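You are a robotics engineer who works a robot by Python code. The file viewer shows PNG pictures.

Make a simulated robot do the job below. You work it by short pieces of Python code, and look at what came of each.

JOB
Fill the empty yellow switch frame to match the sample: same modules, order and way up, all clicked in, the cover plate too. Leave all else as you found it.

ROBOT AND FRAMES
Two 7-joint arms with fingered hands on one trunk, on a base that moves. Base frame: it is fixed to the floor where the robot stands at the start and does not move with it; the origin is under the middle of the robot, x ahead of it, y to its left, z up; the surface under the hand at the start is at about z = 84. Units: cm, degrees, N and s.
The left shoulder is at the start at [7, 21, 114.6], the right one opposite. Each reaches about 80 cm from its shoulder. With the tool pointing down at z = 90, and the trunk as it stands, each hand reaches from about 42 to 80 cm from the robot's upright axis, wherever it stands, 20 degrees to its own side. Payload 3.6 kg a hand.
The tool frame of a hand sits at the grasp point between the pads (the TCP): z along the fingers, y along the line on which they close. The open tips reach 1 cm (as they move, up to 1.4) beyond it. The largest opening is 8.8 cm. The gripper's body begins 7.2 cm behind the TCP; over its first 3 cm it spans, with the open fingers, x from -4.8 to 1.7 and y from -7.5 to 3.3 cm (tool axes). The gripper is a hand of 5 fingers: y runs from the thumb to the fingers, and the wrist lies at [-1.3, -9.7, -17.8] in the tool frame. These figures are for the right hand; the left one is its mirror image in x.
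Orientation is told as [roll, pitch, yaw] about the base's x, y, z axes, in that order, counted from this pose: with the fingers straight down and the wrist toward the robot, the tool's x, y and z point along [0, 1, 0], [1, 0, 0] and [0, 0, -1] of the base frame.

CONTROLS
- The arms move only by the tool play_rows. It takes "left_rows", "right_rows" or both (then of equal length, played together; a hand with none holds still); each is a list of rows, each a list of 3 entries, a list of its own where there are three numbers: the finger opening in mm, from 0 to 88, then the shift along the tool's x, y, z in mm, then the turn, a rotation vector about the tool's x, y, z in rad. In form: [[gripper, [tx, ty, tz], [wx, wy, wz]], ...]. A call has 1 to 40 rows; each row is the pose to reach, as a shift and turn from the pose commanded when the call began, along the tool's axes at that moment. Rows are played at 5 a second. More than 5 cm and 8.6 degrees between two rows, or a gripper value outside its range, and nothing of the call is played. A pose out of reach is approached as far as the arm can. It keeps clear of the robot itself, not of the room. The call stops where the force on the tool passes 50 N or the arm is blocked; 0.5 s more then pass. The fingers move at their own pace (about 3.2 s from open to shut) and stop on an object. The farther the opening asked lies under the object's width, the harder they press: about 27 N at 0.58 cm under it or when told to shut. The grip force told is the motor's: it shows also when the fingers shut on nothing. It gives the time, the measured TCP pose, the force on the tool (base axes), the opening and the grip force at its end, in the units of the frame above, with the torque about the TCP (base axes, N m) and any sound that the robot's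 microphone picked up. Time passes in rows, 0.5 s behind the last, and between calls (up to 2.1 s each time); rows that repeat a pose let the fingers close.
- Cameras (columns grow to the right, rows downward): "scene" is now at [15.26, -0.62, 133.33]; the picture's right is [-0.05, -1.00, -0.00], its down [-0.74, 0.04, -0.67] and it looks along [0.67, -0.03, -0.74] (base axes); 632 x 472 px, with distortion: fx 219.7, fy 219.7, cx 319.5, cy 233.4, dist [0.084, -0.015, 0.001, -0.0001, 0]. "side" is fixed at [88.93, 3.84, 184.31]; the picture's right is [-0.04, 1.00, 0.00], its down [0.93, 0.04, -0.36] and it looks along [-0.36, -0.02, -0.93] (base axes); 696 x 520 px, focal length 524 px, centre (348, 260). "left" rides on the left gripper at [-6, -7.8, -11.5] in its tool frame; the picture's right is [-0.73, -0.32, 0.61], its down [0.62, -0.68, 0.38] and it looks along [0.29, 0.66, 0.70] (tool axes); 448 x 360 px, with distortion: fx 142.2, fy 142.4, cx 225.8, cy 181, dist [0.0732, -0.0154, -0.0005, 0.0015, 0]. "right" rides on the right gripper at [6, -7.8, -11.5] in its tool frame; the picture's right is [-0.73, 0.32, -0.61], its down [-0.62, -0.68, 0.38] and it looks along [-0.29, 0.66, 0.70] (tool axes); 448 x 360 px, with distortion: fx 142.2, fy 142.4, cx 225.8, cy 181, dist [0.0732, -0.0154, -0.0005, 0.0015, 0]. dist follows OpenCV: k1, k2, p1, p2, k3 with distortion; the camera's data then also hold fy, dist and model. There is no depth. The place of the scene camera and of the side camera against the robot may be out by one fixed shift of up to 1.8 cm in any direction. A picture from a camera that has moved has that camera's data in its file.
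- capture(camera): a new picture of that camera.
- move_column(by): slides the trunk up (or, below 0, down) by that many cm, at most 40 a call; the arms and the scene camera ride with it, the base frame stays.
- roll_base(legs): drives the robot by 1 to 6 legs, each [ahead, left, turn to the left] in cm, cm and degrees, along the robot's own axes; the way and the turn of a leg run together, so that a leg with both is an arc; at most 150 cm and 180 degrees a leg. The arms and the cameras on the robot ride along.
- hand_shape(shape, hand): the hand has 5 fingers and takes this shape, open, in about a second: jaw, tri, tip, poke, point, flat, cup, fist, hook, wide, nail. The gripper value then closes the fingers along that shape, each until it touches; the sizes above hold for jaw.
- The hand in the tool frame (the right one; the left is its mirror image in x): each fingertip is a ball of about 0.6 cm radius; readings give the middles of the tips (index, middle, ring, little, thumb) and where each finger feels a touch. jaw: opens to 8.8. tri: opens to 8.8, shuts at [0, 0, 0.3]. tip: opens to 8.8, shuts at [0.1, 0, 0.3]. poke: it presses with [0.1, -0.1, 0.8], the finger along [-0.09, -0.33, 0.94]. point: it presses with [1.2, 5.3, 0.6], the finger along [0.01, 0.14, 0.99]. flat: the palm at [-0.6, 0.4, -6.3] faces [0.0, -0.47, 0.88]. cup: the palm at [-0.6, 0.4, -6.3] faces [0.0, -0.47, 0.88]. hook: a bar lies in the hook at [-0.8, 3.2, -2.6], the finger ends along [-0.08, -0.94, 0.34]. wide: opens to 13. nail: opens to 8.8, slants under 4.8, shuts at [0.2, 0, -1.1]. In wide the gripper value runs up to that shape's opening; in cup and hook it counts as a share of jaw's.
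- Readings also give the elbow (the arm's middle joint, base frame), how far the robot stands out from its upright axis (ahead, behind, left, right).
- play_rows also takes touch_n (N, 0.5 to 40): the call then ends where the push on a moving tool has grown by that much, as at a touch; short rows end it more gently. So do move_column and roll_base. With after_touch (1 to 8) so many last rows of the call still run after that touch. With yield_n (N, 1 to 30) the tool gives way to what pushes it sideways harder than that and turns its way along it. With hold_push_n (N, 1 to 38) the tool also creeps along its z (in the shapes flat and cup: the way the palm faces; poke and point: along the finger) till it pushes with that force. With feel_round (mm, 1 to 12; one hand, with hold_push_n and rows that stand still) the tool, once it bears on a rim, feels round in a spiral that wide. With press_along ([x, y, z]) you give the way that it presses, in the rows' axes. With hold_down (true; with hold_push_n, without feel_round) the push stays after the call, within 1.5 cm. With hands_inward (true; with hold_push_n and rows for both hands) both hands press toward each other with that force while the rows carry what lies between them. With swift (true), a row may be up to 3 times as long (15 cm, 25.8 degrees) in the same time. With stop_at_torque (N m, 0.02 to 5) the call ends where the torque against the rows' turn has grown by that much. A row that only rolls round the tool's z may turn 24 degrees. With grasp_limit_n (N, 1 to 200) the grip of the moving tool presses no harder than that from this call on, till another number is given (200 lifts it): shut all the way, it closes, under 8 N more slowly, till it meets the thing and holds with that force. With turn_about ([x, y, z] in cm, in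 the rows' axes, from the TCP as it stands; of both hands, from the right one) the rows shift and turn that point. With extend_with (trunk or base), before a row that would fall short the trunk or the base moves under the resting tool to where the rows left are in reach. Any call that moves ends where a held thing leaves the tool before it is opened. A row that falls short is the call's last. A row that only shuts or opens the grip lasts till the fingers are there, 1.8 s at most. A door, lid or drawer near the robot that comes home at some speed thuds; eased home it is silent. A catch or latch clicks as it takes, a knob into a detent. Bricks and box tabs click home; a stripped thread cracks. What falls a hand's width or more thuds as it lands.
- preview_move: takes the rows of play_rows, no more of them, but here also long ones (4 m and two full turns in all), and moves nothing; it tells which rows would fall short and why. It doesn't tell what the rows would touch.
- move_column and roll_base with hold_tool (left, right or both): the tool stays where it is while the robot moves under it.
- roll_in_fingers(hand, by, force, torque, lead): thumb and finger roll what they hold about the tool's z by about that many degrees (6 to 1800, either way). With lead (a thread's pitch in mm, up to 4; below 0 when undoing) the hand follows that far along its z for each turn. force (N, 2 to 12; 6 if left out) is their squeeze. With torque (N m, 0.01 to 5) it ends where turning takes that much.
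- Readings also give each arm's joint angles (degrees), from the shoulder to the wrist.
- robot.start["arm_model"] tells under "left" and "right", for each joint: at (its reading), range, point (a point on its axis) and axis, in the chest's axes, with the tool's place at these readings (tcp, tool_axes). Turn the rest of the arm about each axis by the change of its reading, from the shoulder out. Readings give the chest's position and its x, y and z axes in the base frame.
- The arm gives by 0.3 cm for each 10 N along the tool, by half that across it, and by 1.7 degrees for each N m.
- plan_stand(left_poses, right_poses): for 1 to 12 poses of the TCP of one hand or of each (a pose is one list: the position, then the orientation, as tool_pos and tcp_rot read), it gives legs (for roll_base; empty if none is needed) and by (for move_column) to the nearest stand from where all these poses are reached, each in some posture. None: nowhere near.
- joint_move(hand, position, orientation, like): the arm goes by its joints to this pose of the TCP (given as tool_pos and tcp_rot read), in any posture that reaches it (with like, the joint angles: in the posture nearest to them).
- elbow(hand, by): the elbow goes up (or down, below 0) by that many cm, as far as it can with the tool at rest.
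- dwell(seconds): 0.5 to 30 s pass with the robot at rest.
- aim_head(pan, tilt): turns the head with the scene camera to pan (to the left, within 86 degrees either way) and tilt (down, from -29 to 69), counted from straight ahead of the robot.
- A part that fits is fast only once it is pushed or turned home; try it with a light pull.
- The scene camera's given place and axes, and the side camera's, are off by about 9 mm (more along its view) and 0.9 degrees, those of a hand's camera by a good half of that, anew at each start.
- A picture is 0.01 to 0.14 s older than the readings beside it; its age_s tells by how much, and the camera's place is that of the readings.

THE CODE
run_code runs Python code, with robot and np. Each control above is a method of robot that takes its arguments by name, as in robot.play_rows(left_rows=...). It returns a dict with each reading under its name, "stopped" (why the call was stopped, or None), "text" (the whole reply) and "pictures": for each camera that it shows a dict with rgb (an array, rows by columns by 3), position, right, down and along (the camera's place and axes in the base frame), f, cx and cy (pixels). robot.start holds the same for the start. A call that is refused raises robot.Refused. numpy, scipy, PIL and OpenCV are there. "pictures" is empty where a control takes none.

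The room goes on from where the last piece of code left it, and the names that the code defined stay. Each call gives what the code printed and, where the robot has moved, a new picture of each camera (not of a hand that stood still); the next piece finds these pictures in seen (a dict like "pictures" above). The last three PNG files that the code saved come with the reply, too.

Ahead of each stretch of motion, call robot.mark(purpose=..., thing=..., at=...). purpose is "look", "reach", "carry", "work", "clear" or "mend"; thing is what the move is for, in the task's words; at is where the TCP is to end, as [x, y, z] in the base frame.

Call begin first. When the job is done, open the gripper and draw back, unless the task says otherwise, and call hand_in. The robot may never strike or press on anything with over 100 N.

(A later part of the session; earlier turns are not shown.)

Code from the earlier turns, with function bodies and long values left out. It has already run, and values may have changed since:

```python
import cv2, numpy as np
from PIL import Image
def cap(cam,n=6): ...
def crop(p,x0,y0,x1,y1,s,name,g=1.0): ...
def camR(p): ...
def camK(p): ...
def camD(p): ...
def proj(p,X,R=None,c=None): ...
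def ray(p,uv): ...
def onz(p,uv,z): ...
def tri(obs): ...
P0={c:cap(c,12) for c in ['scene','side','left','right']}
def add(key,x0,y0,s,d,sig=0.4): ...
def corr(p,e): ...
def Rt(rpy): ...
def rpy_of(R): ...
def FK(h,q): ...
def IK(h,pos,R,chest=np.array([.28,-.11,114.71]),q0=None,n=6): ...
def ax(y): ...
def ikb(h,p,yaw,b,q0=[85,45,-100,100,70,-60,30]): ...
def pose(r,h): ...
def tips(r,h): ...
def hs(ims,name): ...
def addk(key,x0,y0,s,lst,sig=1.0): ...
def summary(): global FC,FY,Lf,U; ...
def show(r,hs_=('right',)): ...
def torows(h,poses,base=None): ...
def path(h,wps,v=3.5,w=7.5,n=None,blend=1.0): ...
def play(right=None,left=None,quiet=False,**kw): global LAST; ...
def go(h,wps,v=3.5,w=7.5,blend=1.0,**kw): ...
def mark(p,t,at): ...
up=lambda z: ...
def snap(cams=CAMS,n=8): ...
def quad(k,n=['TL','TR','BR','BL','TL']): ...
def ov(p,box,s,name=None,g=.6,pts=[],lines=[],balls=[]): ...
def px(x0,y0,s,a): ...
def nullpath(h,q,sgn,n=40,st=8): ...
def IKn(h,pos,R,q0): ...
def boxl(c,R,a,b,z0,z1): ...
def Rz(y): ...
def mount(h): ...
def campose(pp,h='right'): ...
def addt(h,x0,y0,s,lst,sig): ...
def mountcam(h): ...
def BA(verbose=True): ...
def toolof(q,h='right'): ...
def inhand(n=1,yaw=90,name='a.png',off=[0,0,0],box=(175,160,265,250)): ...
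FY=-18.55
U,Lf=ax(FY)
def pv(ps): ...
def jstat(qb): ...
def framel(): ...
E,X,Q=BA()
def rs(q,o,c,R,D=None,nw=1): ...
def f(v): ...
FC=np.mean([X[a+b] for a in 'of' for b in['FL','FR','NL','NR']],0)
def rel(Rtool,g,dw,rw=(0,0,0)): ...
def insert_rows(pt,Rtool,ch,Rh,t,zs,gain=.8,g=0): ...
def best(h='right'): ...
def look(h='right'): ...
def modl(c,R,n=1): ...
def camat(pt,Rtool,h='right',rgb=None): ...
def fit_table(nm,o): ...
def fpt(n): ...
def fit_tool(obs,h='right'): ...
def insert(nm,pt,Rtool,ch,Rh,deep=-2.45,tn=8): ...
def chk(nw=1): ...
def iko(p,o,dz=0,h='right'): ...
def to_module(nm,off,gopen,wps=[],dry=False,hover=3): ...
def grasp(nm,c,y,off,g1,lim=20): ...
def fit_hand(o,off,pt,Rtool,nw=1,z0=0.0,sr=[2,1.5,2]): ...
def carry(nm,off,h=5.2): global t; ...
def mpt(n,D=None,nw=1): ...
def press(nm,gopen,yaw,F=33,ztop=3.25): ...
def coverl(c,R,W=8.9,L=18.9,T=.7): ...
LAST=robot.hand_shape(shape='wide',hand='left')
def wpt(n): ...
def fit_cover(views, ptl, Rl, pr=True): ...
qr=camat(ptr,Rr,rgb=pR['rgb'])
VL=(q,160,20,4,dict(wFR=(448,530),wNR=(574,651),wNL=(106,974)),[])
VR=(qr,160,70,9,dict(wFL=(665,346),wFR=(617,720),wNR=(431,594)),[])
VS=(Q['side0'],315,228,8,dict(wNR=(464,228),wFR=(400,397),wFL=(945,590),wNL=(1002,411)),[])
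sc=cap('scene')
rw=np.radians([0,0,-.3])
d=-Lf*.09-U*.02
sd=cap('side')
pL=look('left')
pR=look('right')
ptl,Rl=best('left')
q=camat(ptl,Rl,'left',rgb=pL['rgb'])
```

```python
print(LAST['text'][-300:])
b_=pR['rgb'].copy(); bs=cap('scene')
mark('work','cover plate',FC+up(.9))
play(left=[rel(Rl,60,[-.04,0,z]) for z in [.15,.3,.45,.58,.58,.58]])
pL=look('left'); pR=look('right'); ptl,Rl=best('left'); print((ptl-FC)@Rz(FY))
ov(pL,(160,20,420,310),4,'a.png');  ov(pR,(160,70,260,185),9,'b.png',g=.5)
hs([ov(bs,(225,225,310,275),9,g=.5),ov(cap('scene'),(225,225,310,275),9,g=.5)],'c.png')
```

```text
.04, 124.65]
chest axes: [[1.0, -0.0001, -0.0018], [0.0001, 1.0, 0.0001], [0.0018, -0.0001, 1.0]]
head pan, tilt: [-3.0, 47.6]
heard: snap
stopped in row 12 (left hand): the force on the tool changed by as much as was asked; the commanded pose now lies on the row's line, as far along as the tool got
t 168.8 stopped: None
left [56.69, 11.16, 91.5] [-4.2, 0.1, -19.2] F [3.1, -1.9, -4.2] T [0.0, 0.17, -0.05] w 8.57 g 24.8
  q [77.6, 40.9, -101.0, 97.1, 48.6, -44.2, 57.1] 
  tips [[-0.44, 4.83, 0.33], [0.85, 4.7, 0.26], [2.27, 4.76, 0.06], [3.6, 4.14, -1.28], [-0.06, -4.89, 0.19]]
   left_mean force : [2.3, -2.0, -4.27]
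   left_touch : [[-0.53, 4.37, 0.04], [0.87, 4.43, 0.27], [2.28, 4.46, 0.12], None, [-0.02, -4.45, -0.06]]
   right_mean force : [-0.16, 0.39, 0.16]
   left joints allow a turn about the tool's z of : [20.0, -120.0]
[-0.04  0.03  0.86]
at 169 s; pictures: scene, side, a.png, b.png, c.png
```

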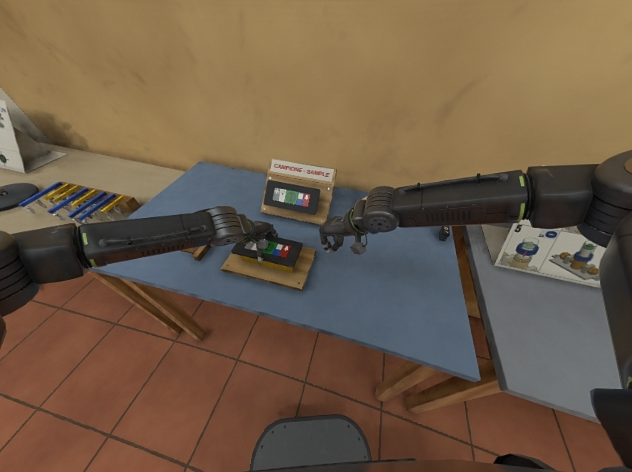

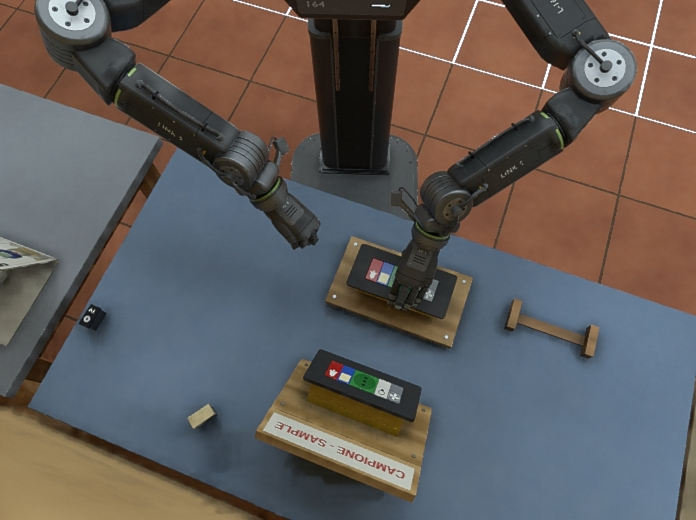

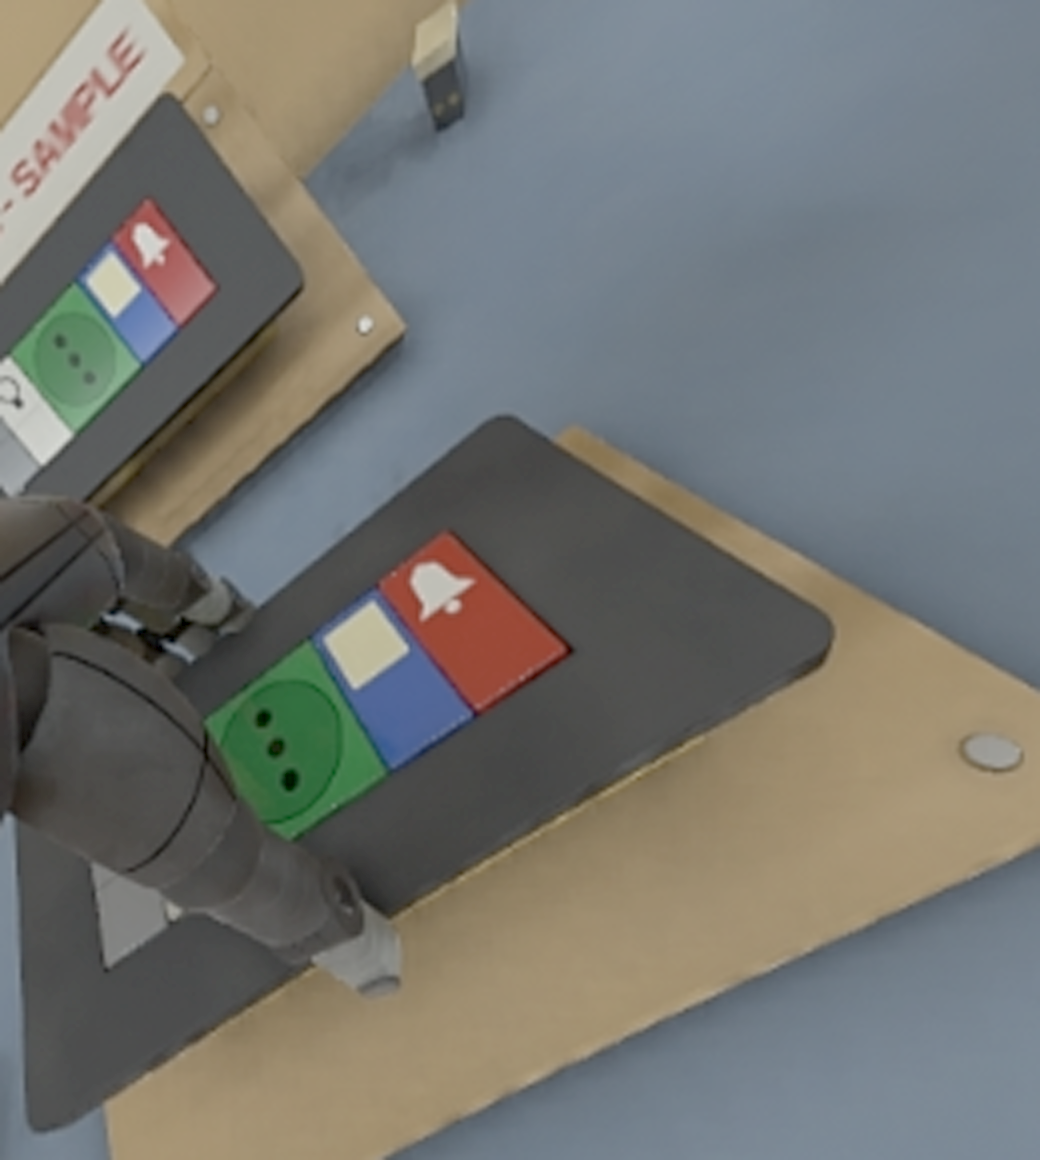

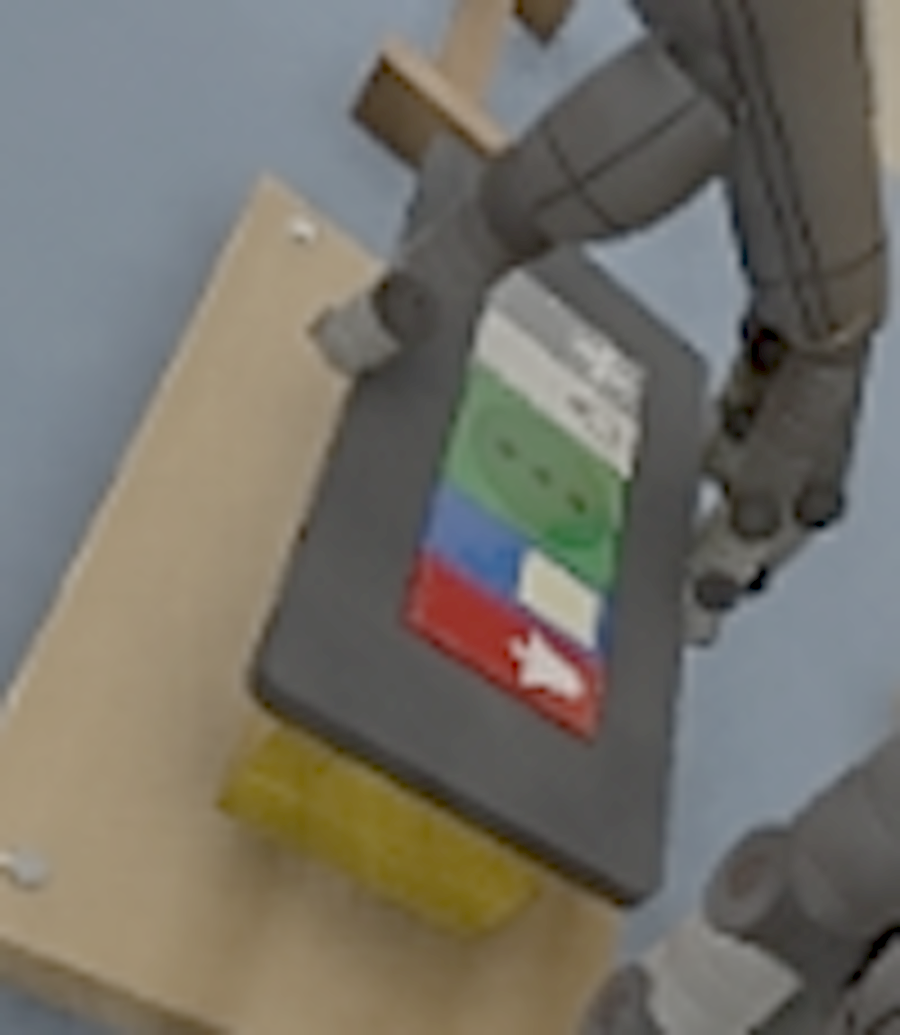

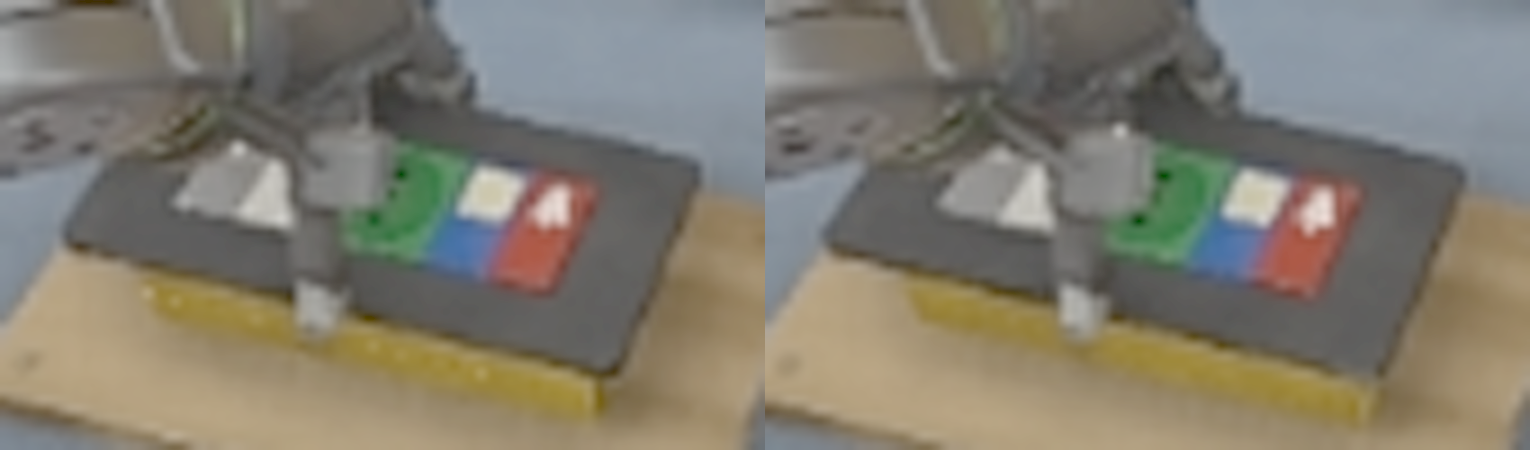

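```python
endL=FC+Lf*13-U*5+up(15)
mark('clear','cover plate',endL)
play(left=[rel(Rl,60,[.02,0,-.15]),rel(Rl,104,[.02,0,-.15]),rel(Rl,104,[.02,0,-.15])])
assert LAST['left_width']>9.8
look('left'); look('right'); ptl,Rl=best('left')
pl=path('left',[(ptl+up(4),[-3,0,-19],106),(endL,[0,0,-15],110)],n=10)
pr=path('right',[(best()[0]+[-2,-8,7],[0,0,45],55)],n=10)
play(right=torows('right',pr,best()),left=torows('left',pl,best('left')))
sd=cap('side'); im=ov(sd,(250,225,490,500),4,g=.75); Image.fromarray(im[::-1,::-1]).save('a.png')
df=np.abs(sd['rgb'].astype(int)-P0['side']['rgb']).max(2); Image.fromarray(np.clip(df*3,0,255).astype(np.uint8)).save('b.png')
ov(look('left'),(190,60,448,280),5,'c.png')
```

```text
t 170.9 stopped: None
left [56.61, 11.21, 91.59] [-4.1, -0.1, -19.2] F [-0.4, 0.4, -0.1] T [-0.02, -0.03, 0.04] w 10.04 g 0.1
  q [77.4, 41.0, -101.0, 97.2, 47.9, -44.1, 57.5] 
  tips [[-0.58, 5.61, -0.16], [1.03, 5.74, -0.12], [2.36, 5.73, -0.44], [3.67, 5.3, -2.03], [-0.02, -5.76, -0.32]]
   left_mean force : [0.29, -0.08, 0.29]
   right_mean force : [-0.06, 0.04, 0.42]
   left joints allow a turn about the tool's z of : [20.0, -120.0]
t 174.1 stopped: None
right [48.54, -14.75, 104.16] [0.1, -0.2, 45.2] F [-0.8, 0.2, 1.0] T [0.0, 0.0, -0.01] w 5.43 g 0.2
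  q [110.8, 56.1, -120.2, 118.9, 80.2, -37.8, 22.3] 
  tips [[0.64, 3.31, 0.35], [-0.64, 3.34, 0.36], [-2.09, -0.62, -4.71], [-3.01, -0.69, -5.19], [-0.02, -3.34, 0.31]]
left [56.2, 24.85, 105.59] [0.0, 0.1, -15.0] F [-0.5, -0.5, -0.2] T [0.02, 0.0, 0.02] w 10.96 g 0.1
  q [93.6, 62.0, -96.7, 106.4, 69.4, -54.7, 36.7] 
  tips [[-0.49, 5.95, -0.39], [0.91, 6.02, -0.32], [2.33, 6.21, -0.68], [3.6, 5.76, -2.42], [-0.01, -6.14, -0.49]]
   left joints allow a turn about the tool's z of : [80.0, -100.0]
   right joints allow a turn about the tool's z of : [150.0, -100.0]
at 174 s; pictures: scene, right, left, side, a.png, b.png, c.png
```

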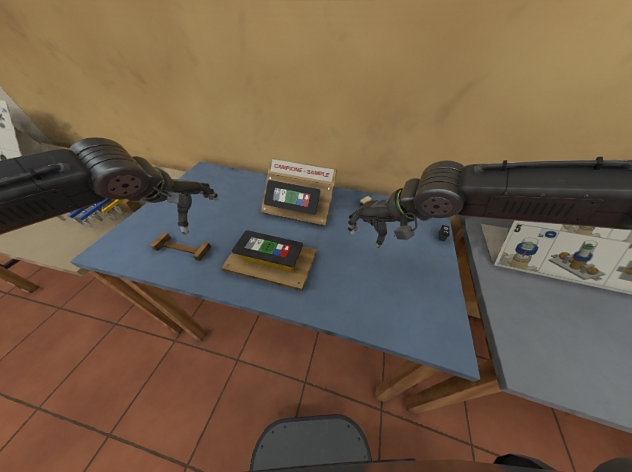

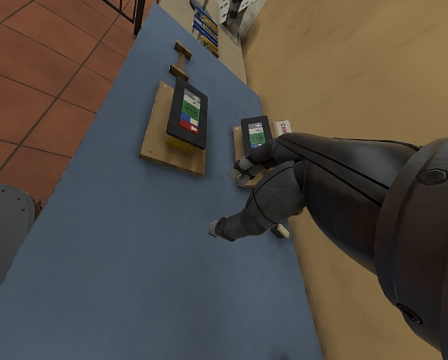

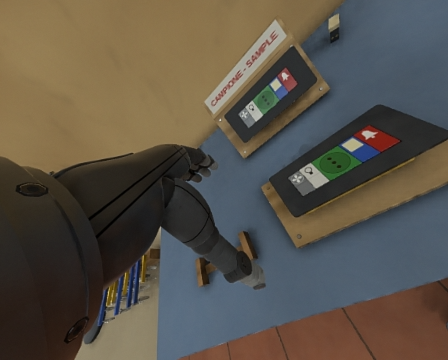

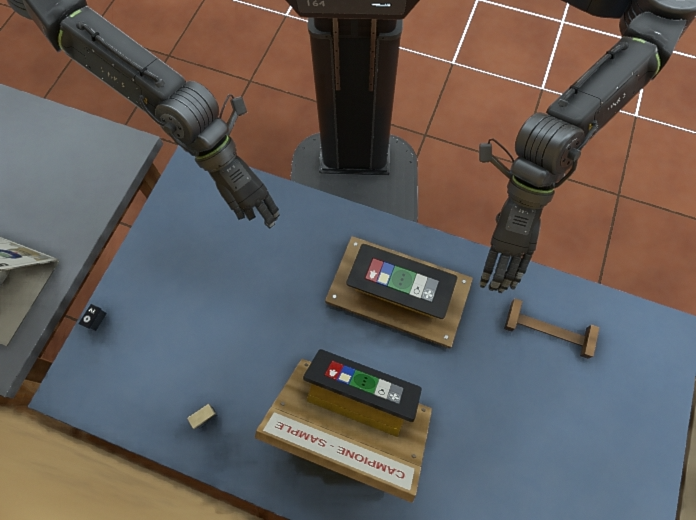

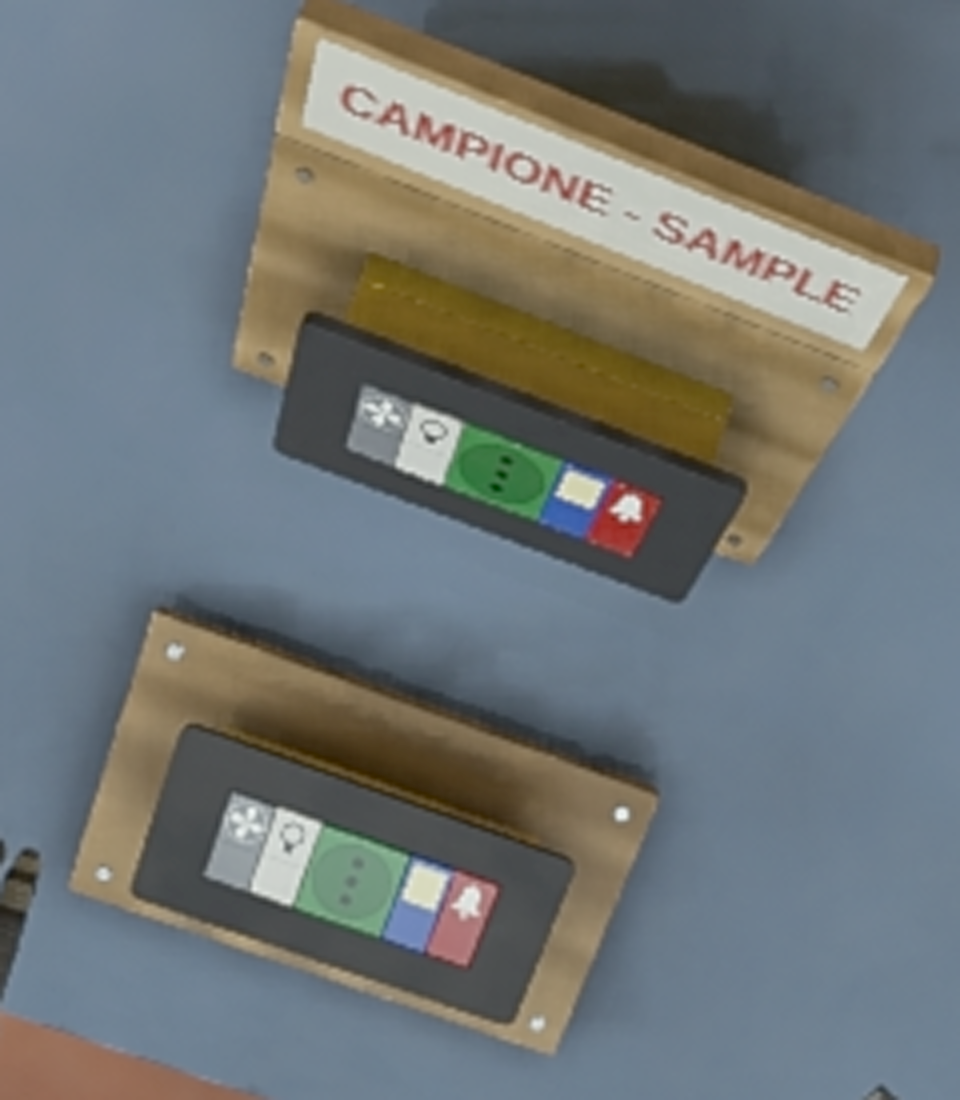

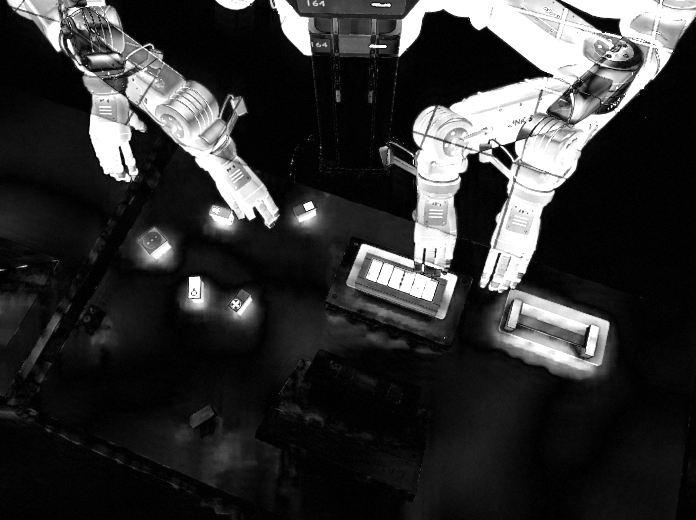

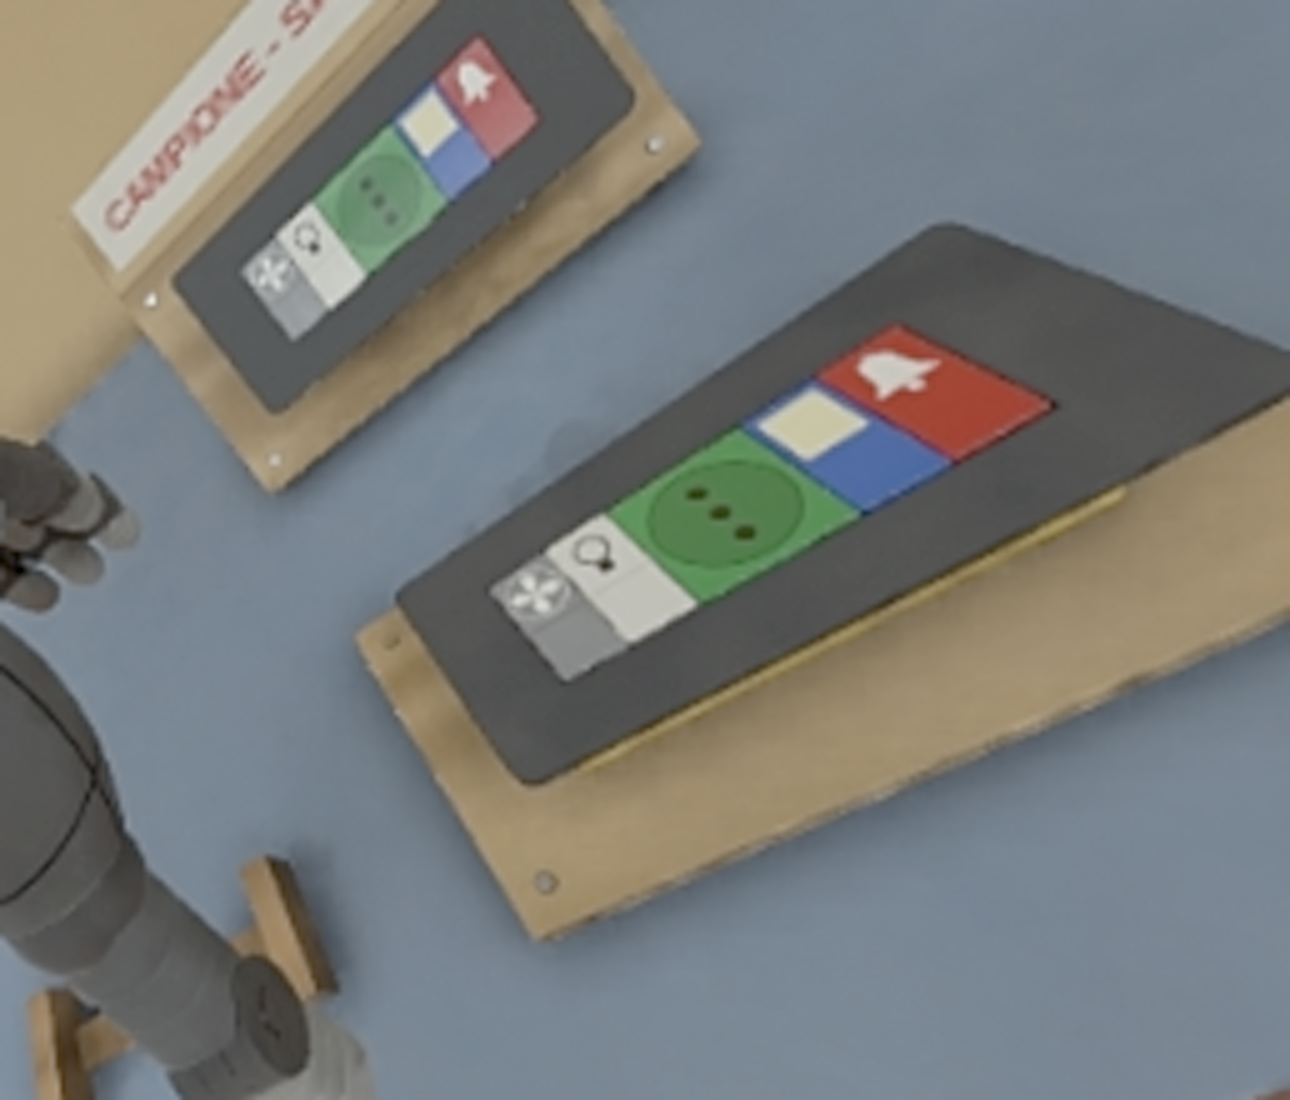

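Request:
hand_in()

```text
Handed in.
```

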